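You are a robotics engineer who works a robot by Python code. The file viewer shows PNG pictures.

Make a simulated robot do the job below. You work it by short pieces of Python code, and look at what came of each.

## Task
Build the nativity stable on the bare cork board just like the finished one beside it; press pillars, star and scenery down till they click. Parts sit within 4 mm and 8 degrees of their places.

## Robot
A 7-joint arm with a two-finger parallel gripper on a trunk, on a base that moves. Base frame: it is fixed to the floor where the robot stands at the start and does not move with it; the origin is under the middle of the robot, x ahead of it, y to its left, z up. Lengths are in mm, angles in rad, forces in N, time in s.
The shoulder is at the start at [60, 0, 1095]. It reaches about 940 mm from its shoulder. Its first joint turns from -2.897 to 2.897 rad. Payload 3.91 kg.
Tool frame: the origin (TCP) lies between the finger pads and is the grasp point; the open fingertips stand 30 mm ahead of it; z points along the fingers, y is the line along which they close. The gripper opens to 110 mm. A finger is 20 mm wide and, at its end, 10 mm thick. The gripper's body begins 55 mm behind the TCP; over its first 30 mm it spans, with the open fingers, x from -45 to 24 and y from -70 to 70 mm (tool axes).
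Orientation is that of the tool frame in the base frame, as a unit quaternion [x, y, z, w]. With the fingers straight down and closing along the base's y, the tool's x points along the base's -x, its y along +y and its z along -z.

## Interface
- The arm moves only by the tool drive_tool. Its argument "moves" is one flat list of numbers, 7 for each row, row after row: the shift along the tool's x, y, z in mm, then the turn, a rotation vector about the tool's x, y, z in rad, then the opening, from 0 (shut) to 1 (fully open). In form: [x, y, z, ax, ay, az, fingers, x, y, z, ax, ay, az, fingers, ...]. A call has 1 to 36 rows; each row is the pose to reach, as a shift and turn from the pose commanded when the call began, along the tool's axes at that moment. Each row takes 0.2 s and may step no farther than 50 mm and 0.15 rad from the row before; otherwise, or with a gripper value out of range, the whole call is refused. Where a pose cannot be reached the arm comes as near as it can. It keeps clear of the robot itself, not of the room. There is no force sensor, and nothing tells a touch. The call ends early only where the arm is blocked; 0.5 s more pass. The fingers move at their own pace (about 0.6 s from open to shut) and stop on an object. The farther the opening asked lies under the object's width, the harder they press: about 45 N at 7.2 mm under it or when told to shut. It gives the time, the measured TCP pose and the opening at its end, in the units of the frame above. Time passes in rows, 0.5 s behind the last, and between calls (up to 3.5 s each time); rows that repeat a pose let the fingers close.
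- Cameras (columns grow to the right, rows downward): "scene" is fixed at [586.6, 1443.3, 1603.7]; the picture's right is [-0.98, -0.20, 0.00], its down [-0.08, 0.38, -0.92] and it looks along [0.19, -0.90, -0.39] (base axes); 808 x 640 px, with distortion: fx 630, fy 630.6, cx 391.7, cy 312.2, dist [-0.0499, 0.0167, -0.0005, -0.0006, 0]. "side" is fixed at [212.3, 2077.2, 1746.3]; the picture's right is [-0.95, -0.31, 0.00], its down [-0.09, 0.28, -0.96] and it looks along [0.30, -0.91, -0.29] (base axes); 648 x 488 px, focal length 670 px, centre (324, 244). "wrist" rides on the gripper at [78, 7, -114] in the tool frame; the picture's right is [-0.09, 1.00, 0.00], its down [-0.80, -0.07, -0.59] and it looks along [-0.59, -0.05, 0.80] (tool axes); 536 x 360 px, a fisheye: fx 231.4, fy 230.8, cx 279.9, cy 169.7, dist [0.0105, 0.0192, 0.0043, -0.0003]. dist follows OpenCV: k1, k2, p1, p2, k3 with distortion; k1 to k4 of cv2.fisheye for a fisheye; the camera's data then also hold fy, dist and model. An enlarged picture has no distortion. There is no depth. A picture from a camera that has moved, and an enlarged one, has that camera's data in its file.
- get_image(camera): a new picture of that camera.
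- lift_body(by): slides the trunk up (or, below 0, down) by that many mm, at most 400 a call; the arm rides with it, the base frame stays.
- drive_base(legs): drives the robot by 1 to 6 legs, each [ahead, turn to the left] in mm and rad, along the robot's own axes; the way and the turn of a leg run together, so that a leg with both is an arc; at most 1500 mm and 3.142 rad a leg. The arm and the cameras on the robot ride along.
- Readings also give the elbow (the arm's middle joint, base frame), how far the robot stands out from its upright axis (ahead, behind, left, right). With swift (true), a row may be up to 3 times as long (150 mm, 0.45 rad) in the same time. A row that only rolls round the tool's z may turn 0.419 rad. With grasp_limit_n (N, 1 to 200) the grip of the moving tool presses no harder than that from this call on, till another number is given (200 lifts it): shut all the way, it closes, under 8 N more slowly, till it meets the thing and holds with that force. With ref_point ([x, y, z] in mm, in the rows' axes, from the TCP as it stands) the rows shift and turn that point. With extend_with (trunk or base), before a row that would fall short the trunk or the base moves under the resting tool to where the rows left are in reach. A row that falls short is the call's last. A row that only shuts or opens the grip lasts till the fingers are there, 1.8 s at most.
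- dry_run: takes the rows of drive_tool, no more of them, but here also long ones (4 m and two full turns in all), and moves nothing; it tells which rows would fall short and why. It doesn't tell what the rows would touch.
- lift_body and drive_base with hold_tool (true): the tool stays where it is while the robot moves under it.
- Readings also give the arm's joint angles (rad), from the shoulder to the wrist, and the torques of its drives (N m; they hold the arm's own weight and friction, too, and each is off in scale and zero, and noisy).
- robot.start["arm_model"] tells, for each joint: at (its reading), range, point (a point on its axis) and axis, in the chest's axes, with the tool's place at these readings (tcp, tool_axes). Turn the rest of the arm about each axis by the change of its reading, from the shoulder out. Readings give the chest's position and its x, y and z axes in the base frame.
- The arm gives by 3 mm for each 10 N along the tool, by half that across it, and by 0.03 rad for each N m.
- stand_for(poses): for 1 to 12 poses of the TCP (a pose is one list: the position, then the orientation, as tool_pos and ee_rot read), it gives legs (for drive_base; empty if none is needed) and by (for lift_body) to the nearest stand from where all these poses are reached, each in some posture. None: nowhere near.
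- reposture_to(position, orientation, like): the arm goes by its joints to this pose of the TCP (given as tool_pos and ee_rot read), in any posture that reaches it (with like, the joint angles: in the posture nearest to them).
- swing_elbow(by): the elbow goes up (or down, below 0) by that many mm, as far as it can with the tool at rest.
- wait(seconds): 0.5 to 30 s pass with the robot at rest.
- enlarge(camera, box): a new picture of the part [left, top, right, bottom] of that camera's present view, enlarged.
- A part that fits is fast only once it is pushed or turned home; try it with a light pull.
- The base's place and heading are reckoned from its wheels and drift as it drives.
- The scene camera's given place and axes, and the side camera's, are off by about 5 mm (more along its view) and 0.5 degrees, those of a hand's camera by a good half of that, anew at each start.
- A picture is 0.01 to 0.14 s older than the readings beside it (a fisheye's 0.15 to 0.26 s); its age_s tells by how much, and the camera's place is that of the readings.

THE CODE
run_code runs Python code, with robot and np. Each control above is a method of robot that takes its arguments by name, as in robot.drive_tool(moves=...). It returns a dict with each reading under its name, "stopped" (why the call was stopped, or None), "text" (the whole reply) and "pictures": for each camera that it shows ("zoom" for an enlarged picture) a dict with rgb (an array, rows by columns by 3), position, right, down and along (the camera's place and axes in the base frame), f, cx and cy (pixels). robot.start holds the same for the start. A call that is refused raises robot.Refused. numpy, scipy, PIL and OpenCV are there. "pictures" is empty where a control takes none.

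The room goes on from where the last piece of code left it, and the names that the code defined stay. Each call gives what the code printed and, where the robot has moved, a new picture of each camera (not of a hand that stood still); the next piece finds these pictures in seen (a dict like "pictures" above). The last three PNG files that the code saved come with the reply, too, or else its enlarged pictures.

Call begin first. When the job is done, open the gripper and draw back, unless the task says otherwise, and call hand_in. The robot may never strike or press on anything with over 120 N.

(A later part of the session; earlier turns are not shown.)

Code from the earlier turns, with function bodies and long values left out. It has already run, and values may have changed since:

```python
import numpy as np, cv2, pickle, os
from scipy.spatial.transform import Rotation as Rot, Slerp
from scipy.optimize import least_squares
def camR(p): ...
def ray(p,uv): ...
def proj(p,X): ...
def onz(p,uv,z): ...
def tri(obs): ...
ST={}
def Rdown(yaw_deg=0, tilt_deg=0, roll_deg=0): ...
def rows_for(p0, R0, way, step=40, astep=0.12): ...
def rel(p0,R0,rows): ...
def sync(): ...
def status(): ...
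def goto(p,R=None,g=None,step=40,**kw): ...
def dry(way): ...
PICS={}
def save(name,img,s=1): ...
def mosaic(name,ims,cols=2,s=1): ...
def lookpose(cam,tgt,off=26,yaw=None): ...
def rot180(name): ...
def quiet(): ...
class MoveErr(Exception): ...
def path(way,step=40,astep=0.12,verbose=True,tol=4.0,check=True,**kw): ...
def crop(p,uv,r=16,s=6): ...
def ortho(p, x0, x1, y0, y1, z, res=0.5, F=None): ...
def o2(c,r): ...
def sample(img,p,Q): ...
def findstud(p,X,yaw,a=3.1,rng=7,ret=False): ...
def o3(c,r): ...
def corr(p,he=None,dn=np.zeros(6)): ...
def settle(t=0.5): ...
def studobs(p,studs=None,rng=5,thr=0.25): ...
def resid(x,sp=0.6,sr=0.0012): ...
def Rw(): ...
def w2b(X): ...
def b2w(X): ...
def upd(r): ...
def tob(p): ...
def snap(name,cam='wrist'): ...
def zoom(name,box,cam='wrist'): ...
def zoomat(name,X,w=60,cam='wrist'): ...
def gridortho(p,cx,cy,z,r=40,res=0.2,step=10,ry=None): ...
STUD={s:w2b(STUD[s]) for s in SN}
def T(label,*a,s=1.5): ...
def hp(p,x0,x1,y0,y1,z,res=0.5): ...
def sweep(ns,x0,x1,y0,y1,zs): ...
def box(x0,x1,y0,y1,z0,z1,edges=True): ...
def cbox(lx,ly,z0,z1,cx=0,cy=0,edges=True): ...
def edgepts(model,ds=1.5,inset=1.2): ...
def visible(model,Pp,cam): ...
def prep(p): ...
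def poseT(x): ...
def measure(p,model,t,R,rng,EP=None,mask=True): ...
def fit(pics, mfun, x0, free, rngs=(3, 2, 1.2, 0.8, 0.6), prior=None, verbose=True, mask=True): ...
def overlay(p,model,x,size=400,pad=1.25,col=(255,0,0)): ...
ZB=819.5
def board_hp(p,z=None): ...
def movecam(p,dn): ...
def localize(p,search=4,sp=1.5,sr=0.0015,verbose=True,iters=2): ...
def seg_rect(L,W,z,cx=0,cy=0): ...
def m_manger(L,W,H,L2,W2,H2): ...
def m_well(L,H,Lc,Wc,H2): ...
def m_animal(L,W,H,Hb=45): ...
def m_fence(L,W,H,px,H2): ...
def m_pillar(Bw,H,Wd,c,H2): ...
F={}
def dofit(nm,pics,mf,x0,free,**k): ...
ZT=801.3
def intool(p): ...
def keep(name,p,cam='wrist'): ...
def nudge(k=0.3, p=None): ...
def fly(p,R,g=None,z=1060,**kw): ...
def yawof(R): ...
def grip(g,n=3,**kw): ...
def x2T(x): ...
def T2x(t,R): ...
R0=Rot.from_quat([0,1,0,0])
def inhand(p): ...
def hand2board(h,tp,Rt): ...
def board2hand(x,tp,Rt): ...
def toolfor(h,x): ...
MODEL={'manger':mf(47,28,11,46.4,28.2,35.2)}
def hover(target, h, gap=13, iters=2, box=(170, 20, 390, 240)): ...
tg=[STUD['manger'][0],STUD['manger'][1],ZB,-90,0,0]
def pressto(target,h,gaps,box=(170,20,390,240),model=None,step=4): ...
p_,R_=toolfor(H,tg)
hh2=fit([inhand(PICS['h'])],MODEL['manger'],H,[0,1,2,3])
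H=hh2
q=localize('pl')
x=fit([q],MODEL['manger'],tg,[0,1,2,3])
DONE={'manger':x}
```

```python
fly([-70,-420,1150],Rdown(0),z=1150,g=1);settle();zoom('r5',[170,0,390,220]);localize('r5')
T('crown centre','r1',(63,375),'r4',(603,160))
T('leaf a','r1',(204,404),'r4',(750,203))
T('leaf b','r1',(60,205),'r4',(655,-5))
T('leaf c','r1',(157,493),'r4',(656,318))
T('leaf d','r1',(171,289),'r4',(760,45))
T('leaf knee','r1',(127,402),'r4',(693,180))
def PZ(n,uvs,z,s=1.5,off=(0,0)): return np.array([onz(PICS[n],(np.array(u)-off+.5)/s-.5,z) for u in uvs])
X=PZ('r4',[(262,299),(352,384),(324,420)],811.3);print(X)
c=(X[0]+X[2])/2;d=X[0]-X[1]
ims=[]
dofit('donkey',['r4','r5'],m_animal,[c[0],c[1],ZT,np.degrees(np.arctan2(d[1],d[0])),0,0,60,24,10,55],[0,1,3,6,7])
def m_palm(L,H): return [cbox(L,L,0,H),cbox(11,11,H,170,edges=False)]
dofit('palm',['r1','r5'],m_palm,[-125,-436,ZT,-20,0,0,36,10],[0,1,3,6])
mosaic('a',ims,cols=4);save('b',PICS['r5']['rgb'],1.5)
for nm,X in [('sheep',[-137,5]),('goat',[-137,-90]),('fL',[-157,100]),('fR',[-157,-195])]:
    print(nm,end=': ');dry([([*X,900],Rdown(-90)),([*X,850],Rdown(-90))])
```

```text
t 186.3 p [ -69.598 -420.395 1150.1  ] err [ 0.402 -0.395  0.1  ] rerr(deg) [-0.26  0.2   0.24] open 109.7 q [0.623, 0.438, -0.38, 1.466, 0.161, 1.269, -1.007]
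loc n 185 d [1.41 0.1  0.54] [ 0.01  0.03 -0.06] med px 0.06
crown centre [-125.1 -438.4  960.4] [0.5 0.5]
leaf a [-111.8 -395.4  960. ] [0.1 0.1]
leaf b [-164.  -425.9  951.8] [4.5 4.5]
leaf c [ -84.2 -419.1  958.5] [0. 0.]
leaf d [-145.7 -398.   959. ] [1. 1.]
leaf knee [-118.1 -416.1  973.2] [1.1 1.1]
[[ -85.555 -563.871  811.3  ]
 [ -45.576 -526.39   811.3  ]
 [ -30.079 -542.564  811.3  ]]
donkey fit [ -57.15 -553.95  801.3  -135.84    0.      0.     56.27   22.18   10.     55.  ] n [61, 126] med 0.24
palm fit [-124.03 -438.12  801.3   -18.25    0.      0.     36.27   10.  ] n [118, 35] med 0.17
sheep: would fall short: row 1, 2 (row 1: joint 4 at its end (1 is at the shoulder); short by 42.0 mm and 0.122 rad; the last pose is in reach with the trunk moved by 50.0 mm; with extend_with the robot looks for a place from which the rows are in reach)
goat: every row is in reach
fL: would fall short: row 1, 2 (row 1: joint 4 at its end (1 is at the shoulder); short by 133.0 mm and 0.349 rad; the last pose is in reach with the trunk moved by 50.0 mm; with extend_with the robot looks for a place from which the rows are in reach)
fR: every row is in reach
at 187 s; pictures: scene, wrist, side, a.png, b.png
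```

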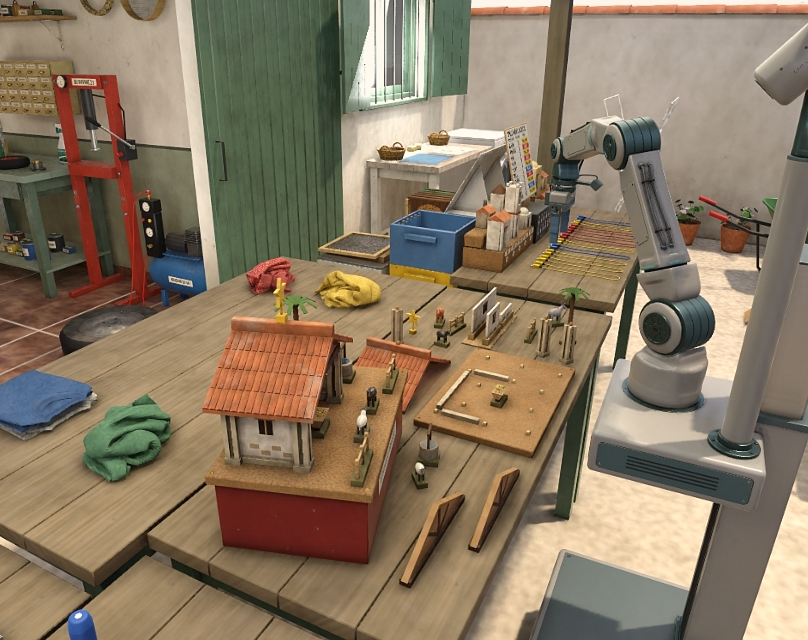

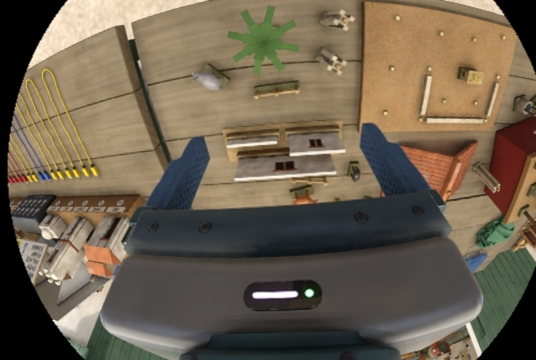

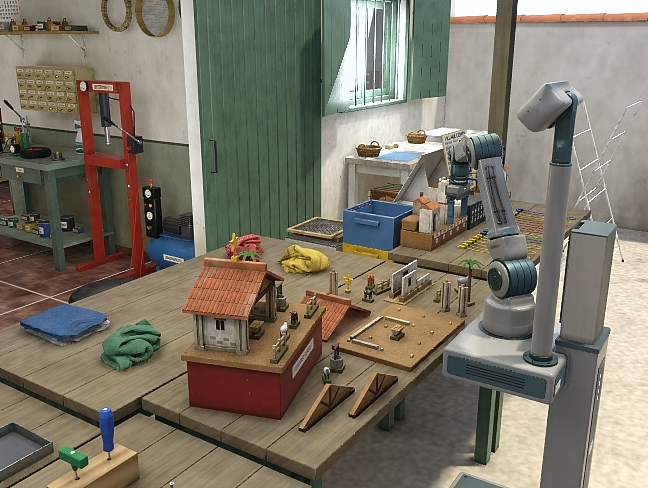

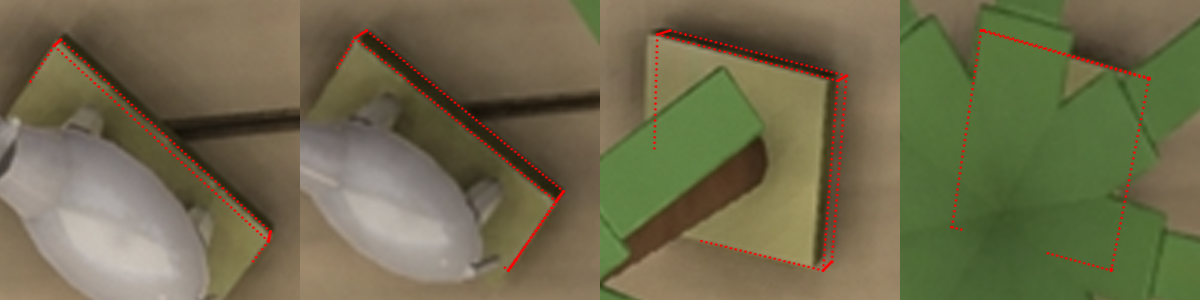

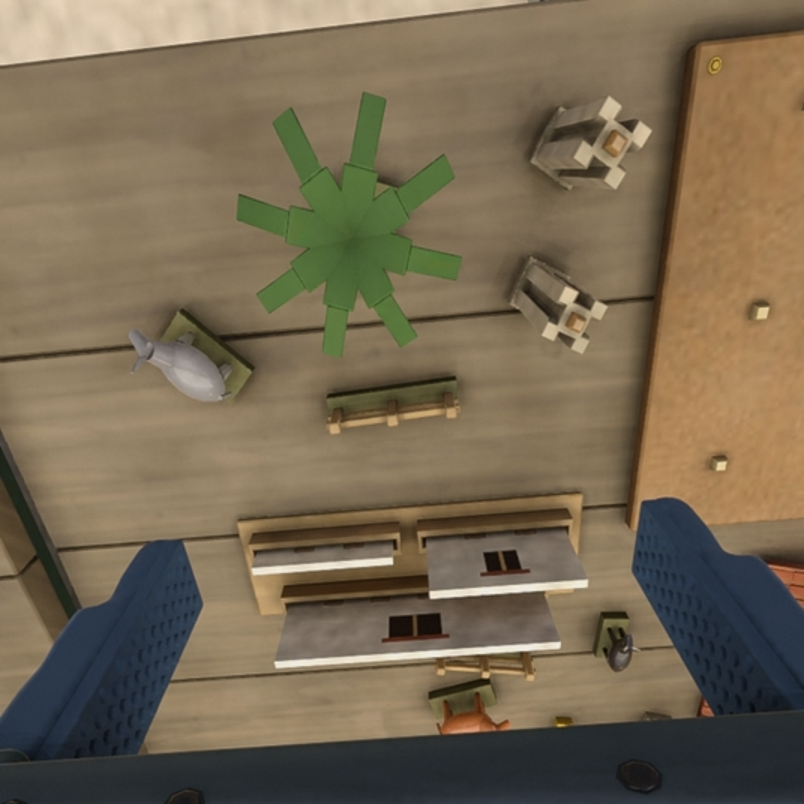

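```python
# screws of the bare board
def findscrew(p,X):
    uv=proj(p,X);c=crop(p,uv,12,4).astype(float);m=((c[...,0]+c[...,1])/2-c[...,2]*1.0>95)&(c[...,1]/c[...,0]>0.75)
    return uv
A=[PZ('m2a',[u],967,1.7)[0] for u in []]
def U(n,u): return (PICS[n],(911-1-np.array(u)+.5)/1.7-.5)
sFR,e1=tri([U('m2a',(889,872)),(PICS['l2'],(np.array([1082-804,648])+.5)/1.5-.5)])
sBR,e2=tri([U('m2a',(858,405)),U('m3a',(876,602))]);sFL,e3=tri([U('m2a',(86,603)),U('m3a',(131,460))])
print(sFR,e1,sBR,e2,sFL,e3)
for X in [(84,-250.5),(84,147),(-176,147),(-176,-250.5)]:
    pass
ims=[gridortho(PICS[n],X[0],X[1],820.5,r=12,res=0.1,step=2) for n,X in[('r3',(84,-250)),('c16',(84,148)),('r1',(-176,-250)),('c22',(-176,148))]]
mosaic('a',ims,cols=4)
```

```text
[107.567 198.609 954.721] [0.739 0.739] [349.355 282.149 961.163] [1.23 1.23] [-24.367 576.661 962.431] [2.033 2.033]
at 187 s; pictures: a.png
```

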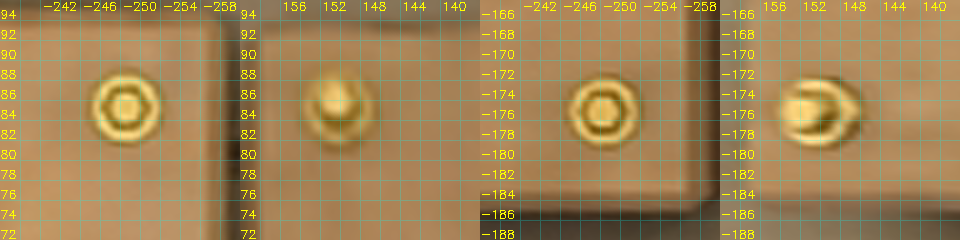

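```python
SCR={'FR':[-175.2,-250.4,820.8],'BR':[85.2,-250.4,820.8],'FL':[-175.2,150.2,820.8]}
ob=[('m2a','FR',(889,872)),('m2a','BR',(858,405)),('m2a','FL',(86,603)),('m3a','BR',(876,602)),('m3a','FL',(131,460))]
def tomodel(p,v):
    R=Rot.from_euler('z',v[3],degrees=True);q={k:w for k,w in p.items()};q['position']=R.inv().apply(p['position']-v[:3])
    for k in('right','down','along'): q[k]=R.inv().apply(p[k])
    return q
def f(v): return np.concatenate([proj(tomodel(PICS[n],v),SCR[s])-U(n,u)[1] for n,s,u in ob])
so=least_squares(f,[190,490,140,19]);MV=so.x;print(MV,f(MV))
for n in('m1a','m1b','m1c','m2a','m3a','l2','l3'): PICS['M'+n]=tomodel(PICS[n],MV)
ims=[]
for nm,mf,sh,yaw in [('sheep',m_animal,[42,22,10],-90),('goat',m_animal,[42,22,10],90),('fenceL',m_fence,[90,20,10,38,46],90),('fenceR',m_fence,[90,20,10,38,46],90),('well',m_well,[44,10,44,5.5,78],90),('palm',m_palm,[36,10],0),('manger',m_manger,[48.8,28.2,10,46.3,28.2,35.7],90),('pFR',m_pillar,[28,11,24,8,111],0)]:
    print(nm,STUD[nm][:2],end=' ');x=fit(['Mm2a'],mf,[*STUD[nm][:2],ZB,yaw,0,0,*sh],[0,1,3]);ims.append(overlay('Mm2a',mf,x,300)[::-1,::-1])
for nm,sh,yaw in [('ox',[60,27,10,55],-90),('donkey',[56,22,10,55],90)]:
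    print(nm,STUD[nm][:2],end=' ');x=fit(['Mm1a'],m_animal,[*STUD[nm][:2],ZB,yaw,0,0,*sh],[0,1,3]);ims.append(overlay('Mm1a',m_animal,x,300)[::-1,::-1])
mosaic('a',ims,cols=5)
```

```text
[190.512 493.263 139.092  18.717] [ 0.326 -1.265  1.314  0.002  1.214 -1.533 -1.93   1.423 -2.688  0.306]
sheep [-137.109    4.946] fit [-135.16    5.21  819.5   -89.64    0.      0.     42.     22.     10.  ] n [111] med 0.27
goat [-137.101  -90.152] fit [-135.54  -89.84  819.5    90.71    0.      0.     42.     22.     10.  ] n [109] med 0.18
fenceL [-157.157  100.124] fit [-154.98  101.51  819.5    89.68    0.      0.     90.     20.     10.     38.     46.  ] n [386] med 0.3
fenceR [-157.136 -195.303] fit [-155.57 -195.96  819.5    90.06    0.      0.     90.     20.     10.     38.     46.  ] n [392] med 0.26
well [ -55.045 -200.289] fit [ -53.08 -200.8   819.5    90.      0.      0.     44.     10.     44.      5.5    78.  ] n [253] med 0.21
palm [  43.121 -205.426] fit [  45.41 -206.08  819.5     0.33    0.      0.     36.     10.  ] n [153] med 0.25
manger [-57.071  -0.035] fit [-54.87   0.08 819.5   89.99   0.     0.    48.8   28.2   10.    46.3   28.2   35.7 ] n [209] med 0.22
pFR [ -60.058 -110.159] fit [ -58.58 -110.61  819.5    -0.77    0.      0.     28.     11.     24.      8.    111.  ] n [591] med 0.23
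ox [13.029 53.086] fit [ 11.08  53.41 819.5  -96.43   0.     0.    60.    27.    10.    55.  ] n [118] med 0.14
donkey [ 13.005 -52.136] fit [ 14.68 -52.4  819.5   87.12   0.     0.    56.    22.    10.    55.  ] n [105] med 0.24
at 187 s; pictures: a.png
```

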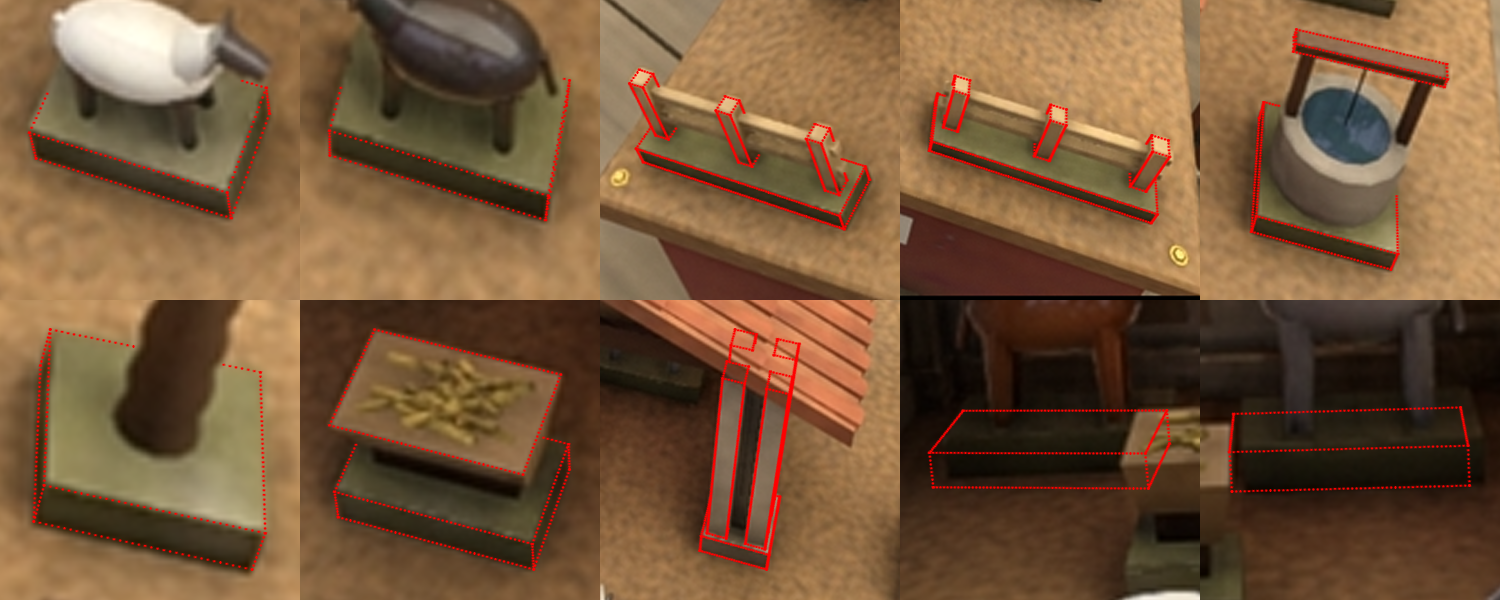

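```python
ims=[]
def m_pillar(Bw,H,Wd,c,H2): 
    o=Wd/2-c/2
    return [cbox(Bw,Bw,0,H)]+[cbox(c,c,H,H2,a*o,b*o) for a in(1,-1) for b in(1,-1)]+[cbox(14,14,H,H2-0.1,edges=False),cbox(7,7,H2,H2+7,edges=False)]
def pil_init(n,uvs,z=912.5,off=(0,0)):
    X=PZ(n,uvs,z,off=off);c=X.mean(0);d=X[1]-X[0];return [c[0],c[1],ZT,(np.degrees(np.arctan2(d[1],d[0]))+45)%90-45,0,0]
SP=[28,11,24,7.5,111]
dofit('pil1',['r5','r1','r2'],m_pillar,pil_init('r1',[(384,424),(425,439),(408,483),(367,467)])+SP,[0,1,3,6,8,9,10])
dofit('pil2',['r5','r1'],m_pillar,pil_init('r1',[(398,202),(442,233),(418,283),(375,256)])+SP,[0,1,3,6,8,9,10])
dofit('pil3',['r3'],m_pillar,pil_init('r3',[(533,745),(566,749),(555,777),(522,772)])+SP,[0,1,3])
dofit('pil4',['l4'],m_pillar,pil_init('l4',[(1466,493),(1507,466),(1523,503),(1484,527)],off=(804,0))+SP,[0,1,3])
def m_wall(L,Tk,Hh): return [cbox(L,Tk,0,Hh,edges='nobot')]
dofit('wallL',['r2','r3','r1','r5'],m_wall,[84,-366,805,90,0,0,105,6,97],[0,1,3,6,7,8])
dofit('wallB',['r5','r3','r2'],m_wall,[135,-430,805,90,0,0,205,6,97],[0,1,3,6,7,8])
dofit('wallR',['r5','r2','r1'],m_wall,[84,-495,805,90,0,0,105,6,50],[0,1,3,6,7,8])
mosaic('a',ims,cols=6)
print('truss1',PZ('l1',[(171,80),(177,120)],813),PZ('l3',[(482,146),(483,180)],813),PZ('l1',[(525,10)],873))
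print('truss2',PZ('l3',[(228,363),(231,388),(754,307),(751,334)],813),PZ('l3',[(505,358),(507,392)],873))
print('roof',PZ('l4',[(1343,215),(1343,588)],806,off=(804,0)),PZ('r3',[(605,307),(589,643)],806),PZ('l4',[(985,268),(1070,692),(1029,519)],893,off=(804,0)))
print('star',PZ('r3',[(371,662)],811))
```

```text
pil1 fit [ -76.88 -335.78  801.3   -26.67    0.      0.     28.1    11.     24.      8.53  110.21] n [578, 562, 159] med 0.17
pil2 fit [-146.61 -324.2   801.3   -33.78    0.      0.     28.23   11.     23.99    8.51  109.99] n [446, 167] med 0.14
pil3 fit [ 320.74 -206.58  801.3   -18.42    0.      0.     28.     11.     24.      7.5   111.  ] n [571] med 0.39
pil4 fit [231.98 175.01 801.3   30.85   0.     0.    28.    11.    24.     7.5  111.  ] n [587] med 0.23
wallL fit [  85.31 -365.79  805.     90.06    0.      0.    104.91    6.37   97.59] n [260, 148, 256, 327] med 0.14
wallB fit [ 135.33 -430.8   805.     89.96    0.      0.    204.66    6.39   97.4 ] n [389, 217, 397] med 0.15
wallR fit [  84.85 -495.48  805.     89.95    0.      0.    104.14    6.38   48.22] n [223, 182, 121] med 0.19
truss1 [[-172.591  221.866  813.   ]
 [-160.764  221.076  813.   ]] [[-173.043  472.227  813.   ]
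 [-161.325  472.256  813.   ]] [[-173.374  347.754  873.   ]]
truss2 [[-100.985  346.876  813.   ]
 [ -89.842  345.884  813.   ]
 [-101.271  597.026  813.   ]
 [ -89.908  597.46   813.   ]] [[-101.295  474.152  873.   ]
 [ -88.074  474.77   873.   ]]
roof [[134.972 127.166 806.   ]
 [315.142 128.659 806.   ]] [[ 134.183 -163.703  806.   ]
 [ 313.476 -163.541  806.   ]] [[134.66  -17.325 893.   ]
 [318.411 -21.102 893.   ]
 [229.111 -22.039 893.   ]]
star [[ 310.931 -296.141  811.   ]]
at 187 s; pictures: a.png
```

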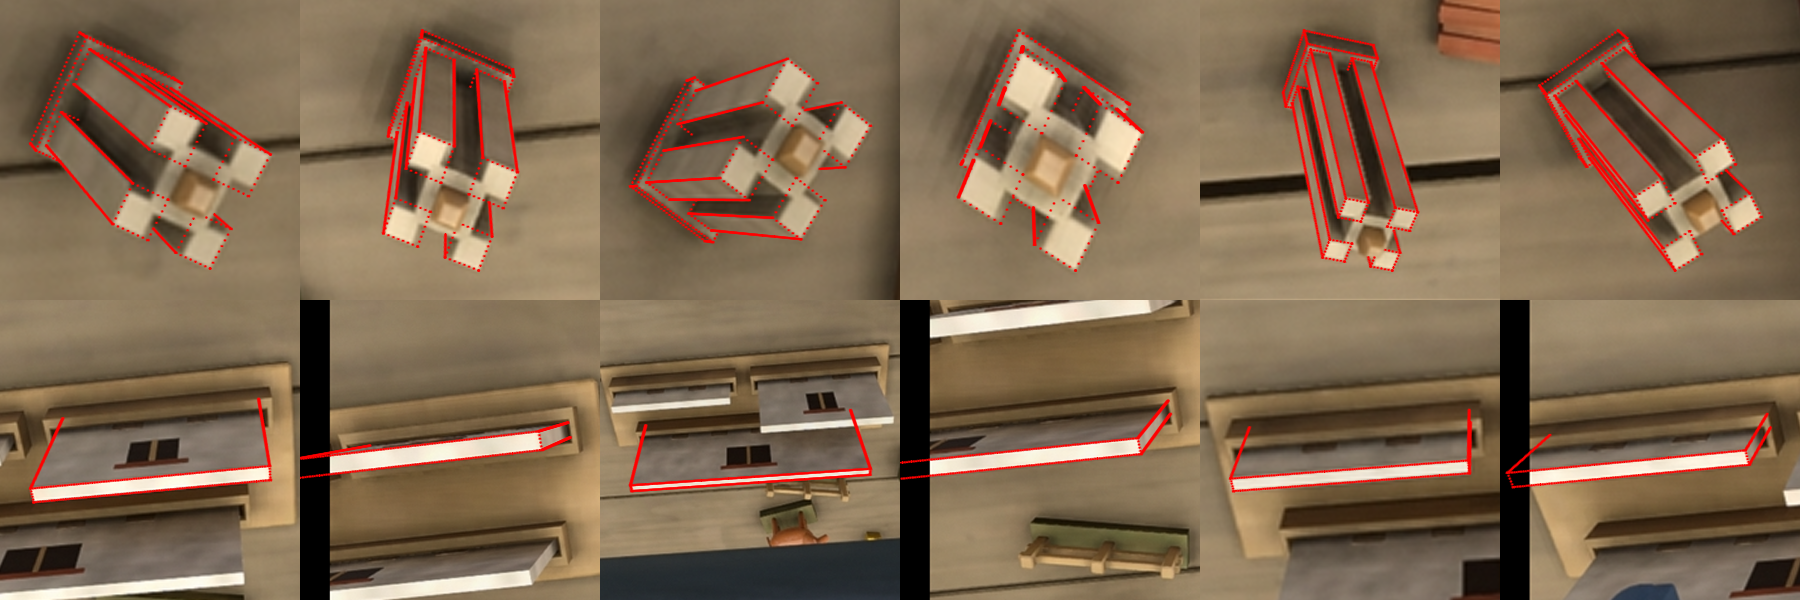

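```python
lib9=r'''
def cloud(boxes,ds=4):
    out=[]
    for b in boxes:
        lo,hi=b[0],b[1];ax=[np.linspace(lo[i],hi[i],max(2,int((hi[i]-lo[i])/ds)+1)) for i in range(3)]
        G=np.stack(np.meshgrid(*ax,indexing='ij'),-1).reshape(-1,3)
        out.append(G[(np.isclose(G,lo)|np.isclose(G,hi)).any(1)])
    return np.vstack(out)
def ring(r,z0,z1): return np.array([[rr*np.cos(a),rr*np.sin(a),z] for a in np.arange(0,6.28,0.08) for z in(z0,z1) for rr in (r,r/2)])
OBS={};SHAPE={}
def setobs(n,x): t,R=poseT(x[:6]);OBS[n]=R.apply(SHAPE[n])+t
def handboxes(o):
    B={'body':box(-45,30,-73,73,-115,-55),'cam':box(55,112,-16,30,-155,-93),'wrist':box(-50,50,-50,50,-260,-115)}
    for s in(1,-1):
        a=sorted([s*o/2,s*(o/2+10.5)]);b=sorted([s*o/2,s*(o/2+15)])
        B['tip%+d'%s]=box(-10,10,*a,0,30);B['fing%+d'%s]=box(-11,11,*b,-55,0)
    return B
def clearance(poses,o,skip=(),show=3):
    res={}
    for p,R in [(a[0],a[1]) for a in poses]:
        for n,Pp in OBS.items():
            if n in skip: continue
            if np.linalg.norm(Pp.mean(0)-p)>600: continue
            Q=R.inv().apply(Pp-p)
            for bn,b in handboxes(o).items():
                d=np.linalg.norm(np.maximum(np.maximum(b[0]-Q,Q-b[1]),0),axis=1).min()
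                if d<res.get(n,(1e9,))[0]: res[n]=(round(float(d),1),bn)
    s=sorted(res.items(),key=lambda kv:kv[1][0])
    if show: print('clear',s[:show])
    return s[0][1][0]
def column(p,R,h=200,n=14): return [(np.array(p)+[0,0,z],R) for z in np.linspace(0,h,n)]
def wrap(a): return (a+180)%360-180
def approach(name,yaw,W,zfly=1080,ztip=3.5,extra=14,fitfree=[0,1,3],minclear=4):
    mf,x=F[name];gp=np.array([x[0],x[1],ZT+30+ztip]);R=Rdown(yaw)
    if clearance(column(gp,R),W+extra,skip=[name])<minclear: raise MoveErr('too near')
    fly(gp+[0,0,60],R,g=(W+extra)/110,z=zfly);settle();zoom(name+'_a',[205,20,355,170]);nudge(0.5,PICS[name+'_a'])
    x2=fit([name+'_a'],mf,x,fitfree);F[name]=(mf,x2)
    return x2
'''
exec(lib9);open('lib9.py','w').write(lib9)
for n in('pil1','pil2','pil3','pil4'): SHAPE[n]=cloud([cbox(28,28,0,11),cbox(24,24,11,110),cbox(9,9,110,118)]);setobs(n,F[n][1])
for n in('fence1','fence2'): SHAPE[n]=cloud([cbox(90,20,0,10),cbox(88,6,10,47)]);setobs(n,F[n][1])
for n,(L,W,Hh) in dict(ox=(70,28,70),donkey=(66,24,72),goat=(50,22,58),sheep=(50,22,52),manger=(49,28,40)).items(): SHAPE[n]=cloud([cbox(L,W,0,Hh)]);setobs(n,F[n][1])
setobs('manger',DONE['manger'])
SHAPE['well']=cloud([cbox(44,44,0,38),cbox(44,6,38,79)]);setobs('well',F['well'][1])
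SHAPE['palm']=np.vstack([cloud([cbox(36,36,0,10),cbox(12,12,10,170)]),ring(48,155,162),ring(26,165,174)]);setobs('palm',F['palm'][1])
for n in('wallL','wallB','wallR'): x=F[n][1];SHAPE[n]=cloud([cbox(x[6],8,0,x[8])]);setobs(n,x)
OBS['rack']=cloud([box(64,157,-565,-295,ZT,ZT+6),box(74,96,-555,-305,ZT,ZT+22),box(124,146,-542,-320,ZT,ZT+22)])
for n,x in(('truss1',[-167,347,ZT,90,0,0]),('truss2',[-95,472,ZT,90,0,0])):
    SHAPE[n]=cloud([cbox(250-50*i,16,0,12+15*(i+0.3)) for i in range(5)]);setobs(n,x);F[n]=(None,np.array(x,float))
SHAPE['roof']=cloud([cbox(180,292-58*i,0,12+19*i) for i in range(5)]+[cbox(182,16,70,100)]);setobs('roof',[225,-18,ZT,0,0,0])
SHAPE['star']=cloud([cbox(16,16,0,12),cbox(46,8,12,75)]);setobs('star',[311,-296,ZT,-5,0,0])
SHAPE['model']=cloud([box(-185,95,-260,160,ZT-MV[2],ZB),box(-168,-120,-245,150,ZB,ZB+55),box(-80,-30,-225,-175,ZB,ZB+80),box(-5,92,-255,-155,ZB,ZB+175),box(-92,92,-147,147,ZB,ZB+150),box(-92,92,-70,70,ZB,ZB+215),box(-10,10,-25,25,ZB,ZB+290)],8);setobs('model',[*MV,0,0])
OBS['sills']=cloud([box(-46,46,104,116,ZB,831),box(-46,46,-116,-104,ZB,831),box(54,66,-96,96,ZB,831)])
x=approach('donkey',44.2,23)
save('a',overlay('donkey_a',m_animal,x,500,1.6))
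```

```text
clear [('palm', (8.7, 'body')), ('fence1', (56.6, 'body')), ('wallR', (71.3, 'body'))]
t 189.8 p [ -57.291 -553.306  895.5  ] err [-0.138  0.645  0.7  ] rerr(deg) [ 0.04  0.16 -0.07] open 36.5 q [0.92, 1.004, -0.175, 1.182, 0.178, 0.972, -1.868]
fit [ -57.31 -551.74  801.3  -136.16    0.      0.     56.27   22.18   10.     55.  ] n [43] med 0.15
at 190 s; pictures: scene, wrist, side, a.png
```

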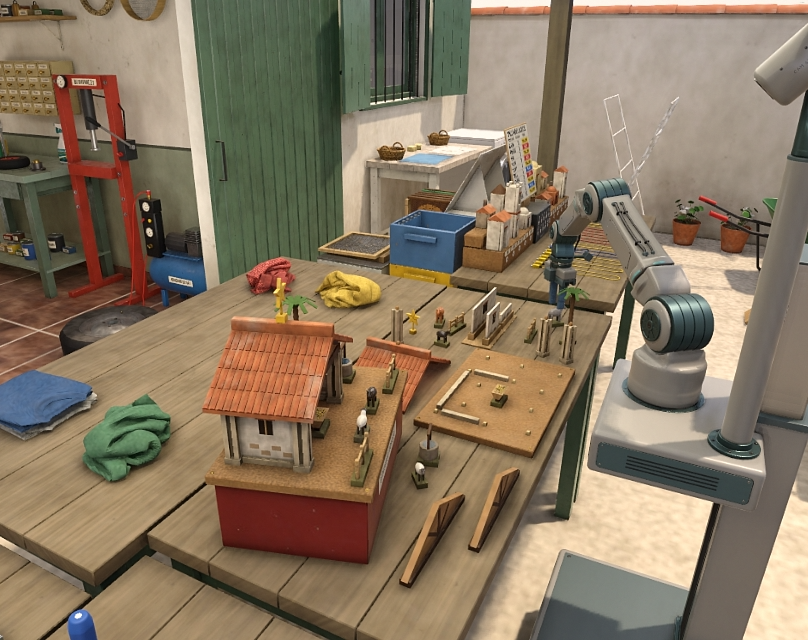

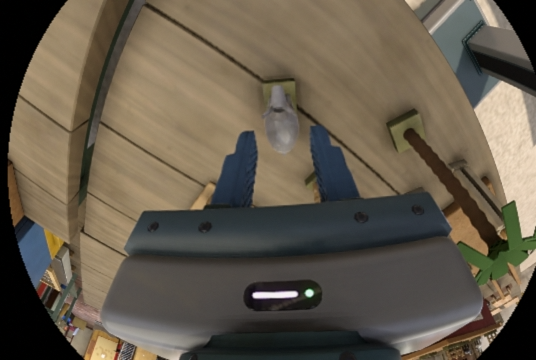

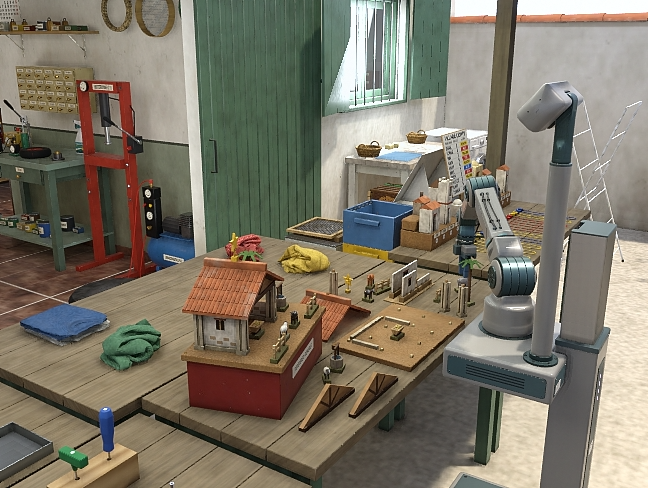

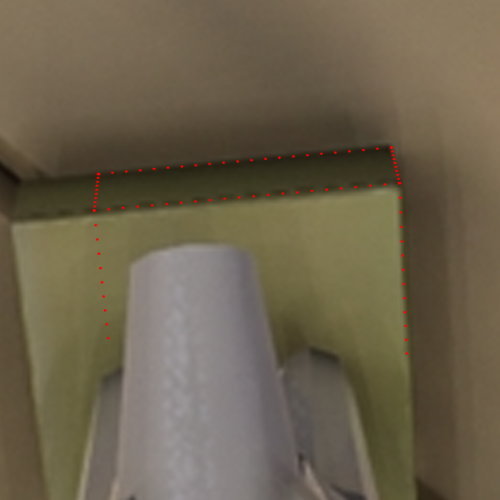

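```python
def m_animal(L,W,H,Hb=45): return [cbox(L,W,0,H),cbox(L*0.8,W*0.7,Hb*0.55,Hb,edges=False),cbox(16,9,Hb*0.8,Hb*1.2,cx=L*0.45,edges=False)]
x0=F['donkey'][1].copy();x0[7]=28;x0[:2]+=2.9*np.array([np.cos(np.radians(-46)),np.sin(np.radians(-46))])
ims=[];x=dofit('donkey',['donkey_a','r5','r4'],m_animal,x0,[0,1,3,6,7]);ims.append(overlay('r4',m_animal,x,300))
def descend(name,yaw,W,ztip=3.5,extra=14,box=(215,70,345,200)):
    mf,x=F[name];gp=np.array([x[0],x[1],ZT+30+ztip]);R=Rdown(yaw)
    if clearance(column(gp,R,60,5),W+extra,skip=[name])<3: raise MoveErr('too near')
    path([(gp+[0,0,ST['cp'][2]-gp[2]],R,(W+extra)/110)]*2+[(gp,R,(W+extra)/110,15)]);settle();q=zoom(name+'_g',box);nudge(0.5,q)
    h0=np.concatenate([board2hand(x[:6],ST['cp'],ST['cR']),x[6:]]);h0[4:6]=0
    h=fit([inhand(q)],mf,h0,[0,1,3])
    return h
h=descend('donkey',x[3]+180,28)
ims.append(overlay(inhand(PICS['donkey_g']),m_animal,h,300,1.5));mosaic('a',ims,cols=4,s=1.3)
```

```text
donkey fit [ -55.28 -555.12  801.3  -138.2     0.      0.     54.6    27.98   10.     55.  ] n [84, 103, 79] med 0.29
clear [('palm', (12.0, 'body')), ('fence1', (55.4, 'body')), ('wallR', (72.6, 'body'))]
t 192.0 p [ -54.136 -554.626  835.2  ] err [1.147 0.493 0.4  ] rerr(deg) [0.1  0.05 0.3 ] open 42.5 q [0.925, 1.108, -0.164, 1.154, 0.187, 0.895, -1.834]
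fit [ -0.78   1.84 -33.63 182.4    0.     0.    54.6   27.98  10.    55.  ] n [91] med 0.11
at 193 s; pictures: scene, wrist, side, a.png
```

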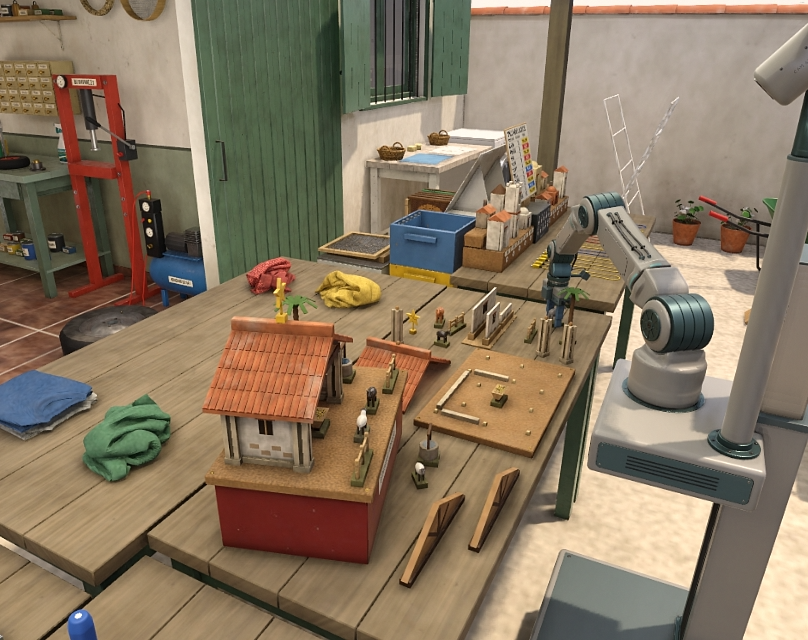

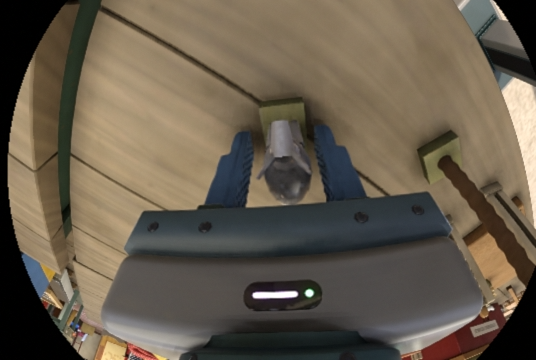

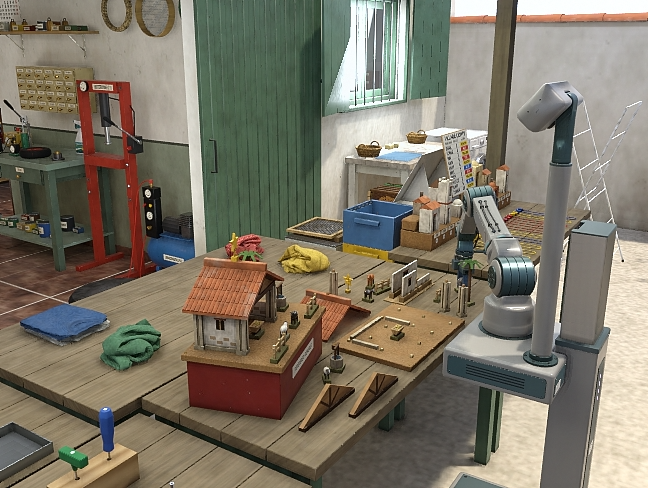

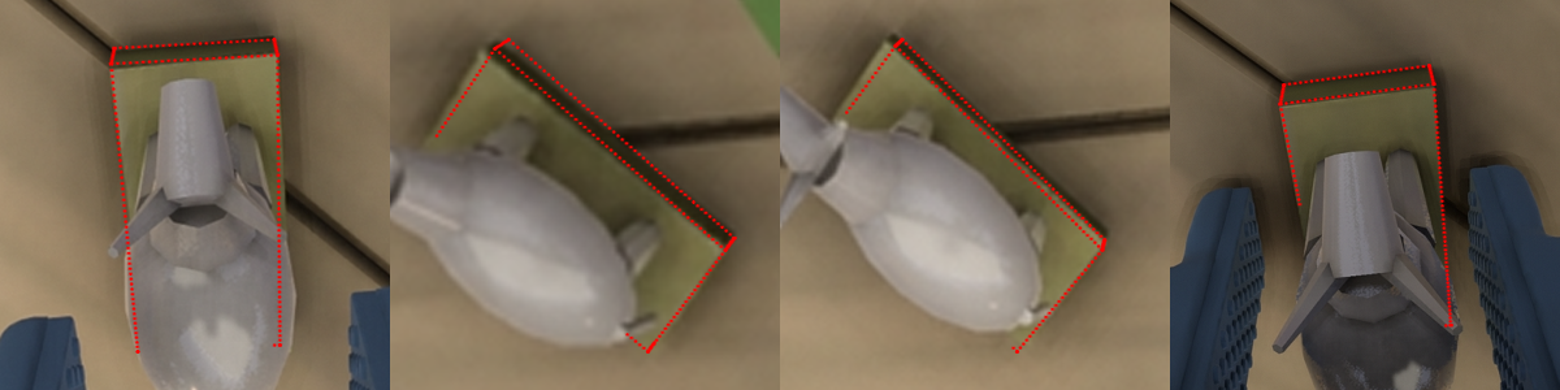

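```python
for n in('r5','r4'): fit([n],m_animal,F['donkey'][1],[0,1,3,6],rngs=(2,1.5,1,0.6))
def centre_close(name,h,box=(215,70,345,200),dx=True,lift=25):
    mf,x=F[name];dyaw=(h[3]+45)%90-45
    Rh=ST['cR']*R0.inv()
    goto(ST['cp']+Rh.apply([h[0] if dx else 0,h[1],0]),Rot.from_euler('z',dyaw,degrees=True)*ST['cR'],verbose=False)
    grip(0,4,verbose=False);settle();q=zoom(name+'_c',box)
    z=ZT-(q['tp'][2]+ST['cp'][2])/2
    goto(ST['cp']+[0,0,lift],step=10);settle();q=zoom(name+'_h',box)
    h0=h.copy();h0[:2]=[0 if dx else h[0],0];h0[2]=z;h0[3]-=dyaw
    h=fit([inhand(q)],mf,h0,[0,1,3]);print('opening',ST['o'])
    return h
h[6]=56
h=fit([inhand(PICS['donkey_g'])],m_animal,h,[0,1,3])
h=centre_close('donkey',h)
h2=fit([inhand(PICS['donkey_h'])],m_animal,h,[0,1,3,7,8])
save('a',overlay(inhand(PICS['donkey_h']),m_animal,h,500,1.5))
```

```text
fit [ -55.21 -555.77  801.3  -135.85    0.      0.     56.06   27.98   10.     55.  ] n [134] med 0.15
fit [ -55.92 -555.74  801.3  -138.45    0.      0.     56.35   27.98   10.     55.  ] n [91] med 0.23
fit [ -0.08   1.91 -33.63 182.56   0.     0.    56.    27.98  10.    55.  ] n [96] med 0.1
t 195.7 p [ -57.933 -553.998  859.8  ] err [-1.871 -0.04  -0.13 ] rerr(deg) [ 0.03  0.01 -0.24] open 27.2 q [0.929, 1.058, -0.155, 1.178, 0.169, 0.918, -1.868]
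fit [  0.46  -0.31 -33.66 180.13   0.     0.    56.    27.98  10.    55.  ] n [89] med 0.09
opening 27.2
fit [  0.23  -0.29 -33.66 180.12   0.     0.    56.    28.12  10.78  55.  ] n [86] med 0.04
at 196 s; pictures: scene, wrist, side, a.png
```

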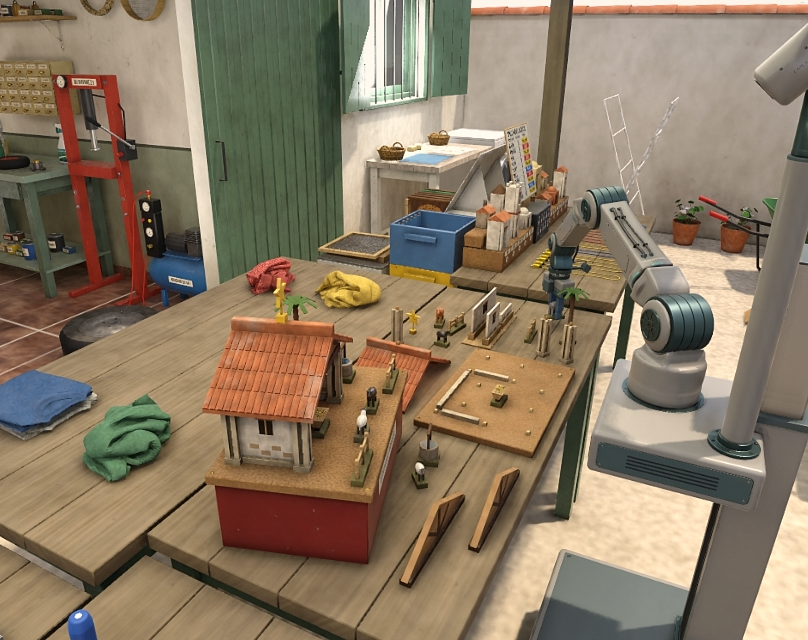

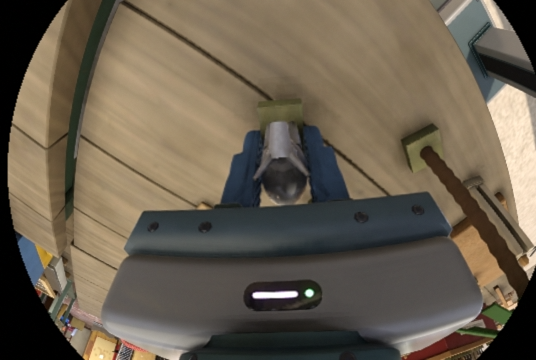

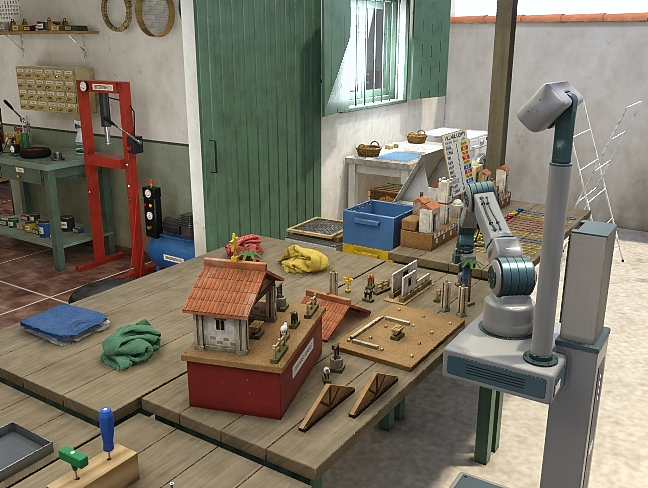

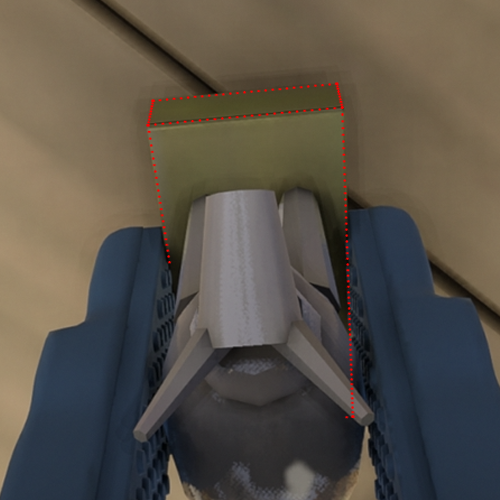

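```python
def pressto(target,h,gaps,box=(170,20,390,240),step=3,quiet=False):
    out=[]
    for g in gaps:
        t=np.array(target,float);t[2]+=g;p_,R_=toolfor(h,t)
        goto(p_,R_,step=step,tol=None,verbose=False,check=False);settle();zoom('pr',box);q=localize('pr',verbose=False)
        x=hand2board(h,q['tp'],Rot.from_quat(q['tq']));d=x-np.array(target);d[3]=wrap(d[3])
        if not quiet: print('gap %.1f'%g,d.round(2),'F~%.0f'%((d[2]-g)/0.3),'' if q['loc'] else 'NOLOC','tq',ST['r']['joint torques'][1])
        out.append(d)
    return out
def carry(name,h,tg,zfly=1080,gap=13,o=None):
    p_,R_=toolfor(h[:6],tg)
    if clearance(column(p_,R_),(o or ST['o'])+12,skip=[name])<3: raise MoveErr('too near')
    fly(p_+[0,0,gap+12],R_,z=zfly);goto(p_+[0,0,gap],R_,verbose=False)
def seat(name,h,tg,mf=None,gap=13,box=(170,20,390,240)):
    h6=h[:6];hover(tg,h6,gap=gap,iters=3,box=box)
    o=pressto(tg,h6,[4],box)
    off=o[0][2]-4
    if off>1.2: raise MoveErr('caught on the stud')
    o=pressto(tg,h6,[0.8,-2,-6,-2],box);zs=o[-1][2]
    o2=pressto(tg,h6,[zs-off,zs-off+0.8],box)
    ok=abs(o2[-1][2]-zs)<0.2 and abs(zs)<1.5
    pressto(tg,h6,[zs-off-1.0],box,quiet=True)
    print('LATCHED' if ok else 'NOT SURE');return ok
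def release(name,tg,mf,sh,W,extra=12,up=70,box=(170,20,390,240)):
    grip((W+extra)/110,3,tol=None,verbose=False)
    goto(ST['cp']+[0,0,up],step=20,verbose=False);settle();zoom('pl',box);q=localize('pl');nudge(1.0,q)
    x=fit([q],mf,[*tg,*sh],[0,1,3]);DONE[name]=x;setobs(name,x);return overlay(q,mf,x,400,1.5)
h=h2.copy();tg=[*STUD['donkey'][:2],ZB,90,0,0]
carry('donkey',h,tg)
ok=seat('donkey',h,tg)
if ok: save('a',release('donkey',tg,m_animal,h[6:],28))
else: save('a',PICS['pr']['rgb'])
```

```text
clear [('sills', (10.6, 'tip+1')), ('manger', (26.9, 'fing-1')), ('roof', (48.1, 'body'))]
t 203.0 p [ 13.541 -52.524 875.7  ] err [ 0.245 -0.613 -2.463] rerr(deg) [-0.02  0.16  0.09] open 27.2 q [-0.152, 0.634, -0.325, 2.114, 0.436, 0.461, 1.079]
loc n 121 d [ 1.26 -0.26 -0.35] [-0.   -0.01 -0.  ] med px 0.09
part [ 14.81 -53.29 831.49  90.11   0.11  -0.01] to go [-1.8   1.16  1.01 -0.11 -0.11  0.01]
loc n 120 d [ 1.06  0.3  -0.49] [-0.08 -0.01 -0.05] med px 0.09
part [ 13.94 -51.41 832.37  89.59  -0.1    0.42] to go [-0.94 -0.72  0.13  0.41  0.1  -0.42]
loc n 118 d [ 1.97 -0.28 -0.42] [-0.01 -0.06  0.01] med px 0.09
part [ 12.22 -52.3  832.13  90.11  -0.34  -0.24] to go [ 0.79  0.16  0.37 -0.11  0.34  0.24]
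gap 4.0 [ 1.01 -0.18  4.61  0.1   0.14  0.03] F~2  tq -16.82
gap 0.8 [ 0.43 -0.11  1.    0.11  0.17  0.03] F~1  tq -16.96
gap -2.0 [ 0.14  0.04 -0.14  0.1  -0.    0.05] F~6  tq -15.62
gap -6.0 [ 0.14  0.04 -0.13  0.1  -0.03  0.03] F~20  tq -12.0
gap -2.0 [ 0.13  0.04 -0.14  0.1  -0.01  0.04] F~6  tq -15.45
gap -0.7 [ 0.13  0.04 -0.13  0.1  -0.01  0.04] F~2  tq -16.6
gap 0.1 [ 0.15  0.05 -0.12  0.1  -0.    0.03] F~-1  tq -17.8
LATCHED
loc n 242 d [ 0.93 -0.07 -0.15] [ 0.03 -0.01 -0.07] med px 0.06
fit [ 13.19 -52.2  819.5   90.32   0.     0.    56.    28.12  10.78  55.  ] n [108] med 0.11
at 218 s; pictures: scene, wrist, side, a.png
```

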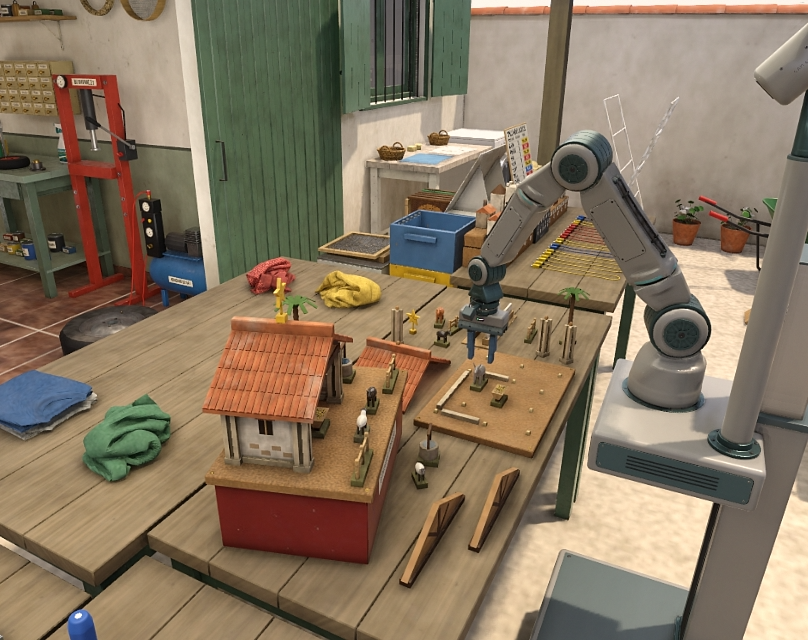

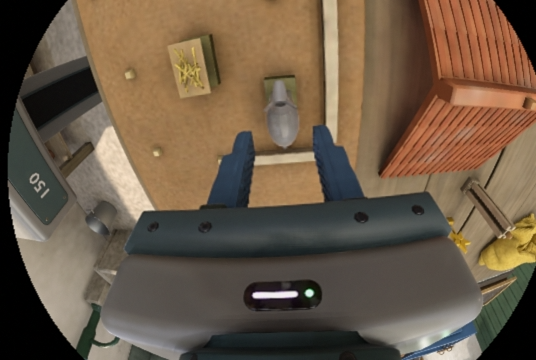

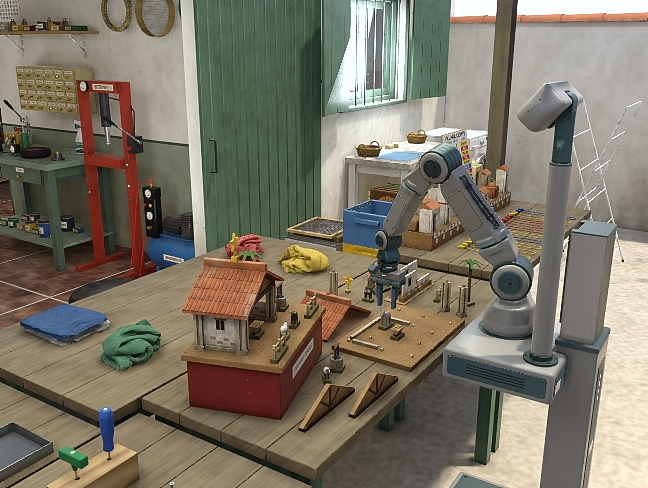

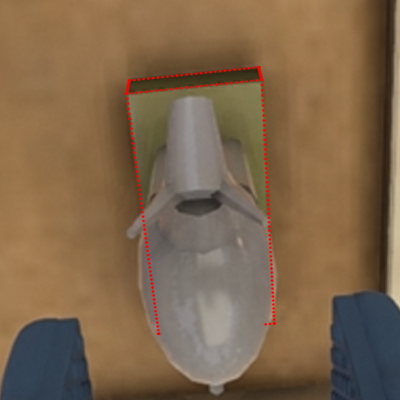

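```python
def seat(name,h,tg,mf=None,gap=13,box=(170,20,390,240),deep=-6):
    h6=h[:6];hover(tg,h6,gap=gap,iters=3,box=box)
    o=pressto(tg,h6,[10,4],box)
    off=np.clip(o[0][2]-10,-0.4,0.4)
    if o[1][2]>5.5: raise MoveErr('caught on the stud')
    o=pressto(tg,h6,[0.8,-2,deep,-2],box);zs=o[-1][2]
    o2=pressto(tg,h6,[zs-off,zs-off+0.95],box)
    ok=abs(o2[-1][2]-zs)<0.2 and abs(zs)<1.5
    pressto(tg,h6,[zs-off-1.0],box,quiet=True)
    print('LATCHED' if ok else 'NOT SURE');return ok
def hover(target,h,gap=13,iters=2,box=(170,20,390,240)):
    tg=np.array(target,float);tg[2]+=gap
    for it in range(iters):
        settle();zoom('hv',box);q=localize('hv',verbose=False)
        if not q['loc']: raise MoveErr('no loc')
        x=hand2board(h,q['tp'],Rot.from_quat(q['tq']));e=tg-x;e[3]=wrap(e[3])
        print('hover to go',e.round(2))
        nudge(1.0 if it==0 else 0.6,q)
        p_,R_=toolfor(h,tg)
        if np.abs(e[:2]).max()<0.4 and abs(e[2])<1 and np.abs(e[3:]).max()<0.4: break
        goto(p_,R_,verbose=False)
    return q
for nm,W in(('well',44),('sheep',22)):
    x=F[nm][1]
    for k in range(-3,1):
        print(nm,round(x[3]+90*k),end=' ');clearance(column([x[0],x[1],ZT+33.5],Rdown(x[3]+90*k)),W+14,skip=[nm])
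F['well'][1][2]=ZT;F['well'][1][6:]=[44,10.5,44,5.5,77.7]
x=approach('well',F['well'][1][3]-90,44,zfly=1000)
save('a',overlay('well_a',m_well,x,500,1.4))
```

```text
well -163 clear [('model', (0.0, 'cam')), ('sheep', (5.5, 'fing-1')), ('truss2', (83.3, 'body'))]
well -73 clear [('model', (0.0, 'body')), ('sheep', (42.8, 'body')), ('truss1', (97.8, 'body'))]
well 17 clear [('sheep', (5.5, 'fing+1')), ('model', (8.5, 'wrist')), ('truss2', (87.4, 'fing+1'))]
well 107 clear [('model', (0.0, 'body')), ('sheep', (38.4, 'body')), ('truss1', (90.8, 'body'))]
sheep -139 clear [('model', (0.0, 'body')), ('well', (10.6, 'body')), ('truss2', (48.5, 'body'))]
sheep -49 clear [('model', (0.0, 'body')), ('well', (10.6, 'body')), ('truss2', (55.1, 'cam'))]
sheep 41 clear [('model', (0.0, 'body')), ('well', (10.6, 'body')), ('truss2', (48.5, 'body'))]
sheep 131 clear [('model', (0.0, 'body')), ('well', (18.7, 'body')), ('truss2', (57.1, 'fing+1'))]
clear [('sheep', (5.5, 'fing+1')), ('model', (8.5, 'wrist')), ('truss2', (87.4, 'fing+1'))]
t 222.6 p [  8.247 264.33  894.5  ] err [-1.69   0.394 -0.3  ] rerr(deg) [-0.1   0.33 -0.14] open 58.4 q [-0.555, 0.684, 0.01, 1.845, -0.012, 0.618, 0.29]
fit [  9.06 264.19 801.3  107.14   0.     0.    44.    10.5   44.     5.5   77.7 ] n [185] med 0.1
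at 223 s; pictures: scene, wrist, side, a.png
```

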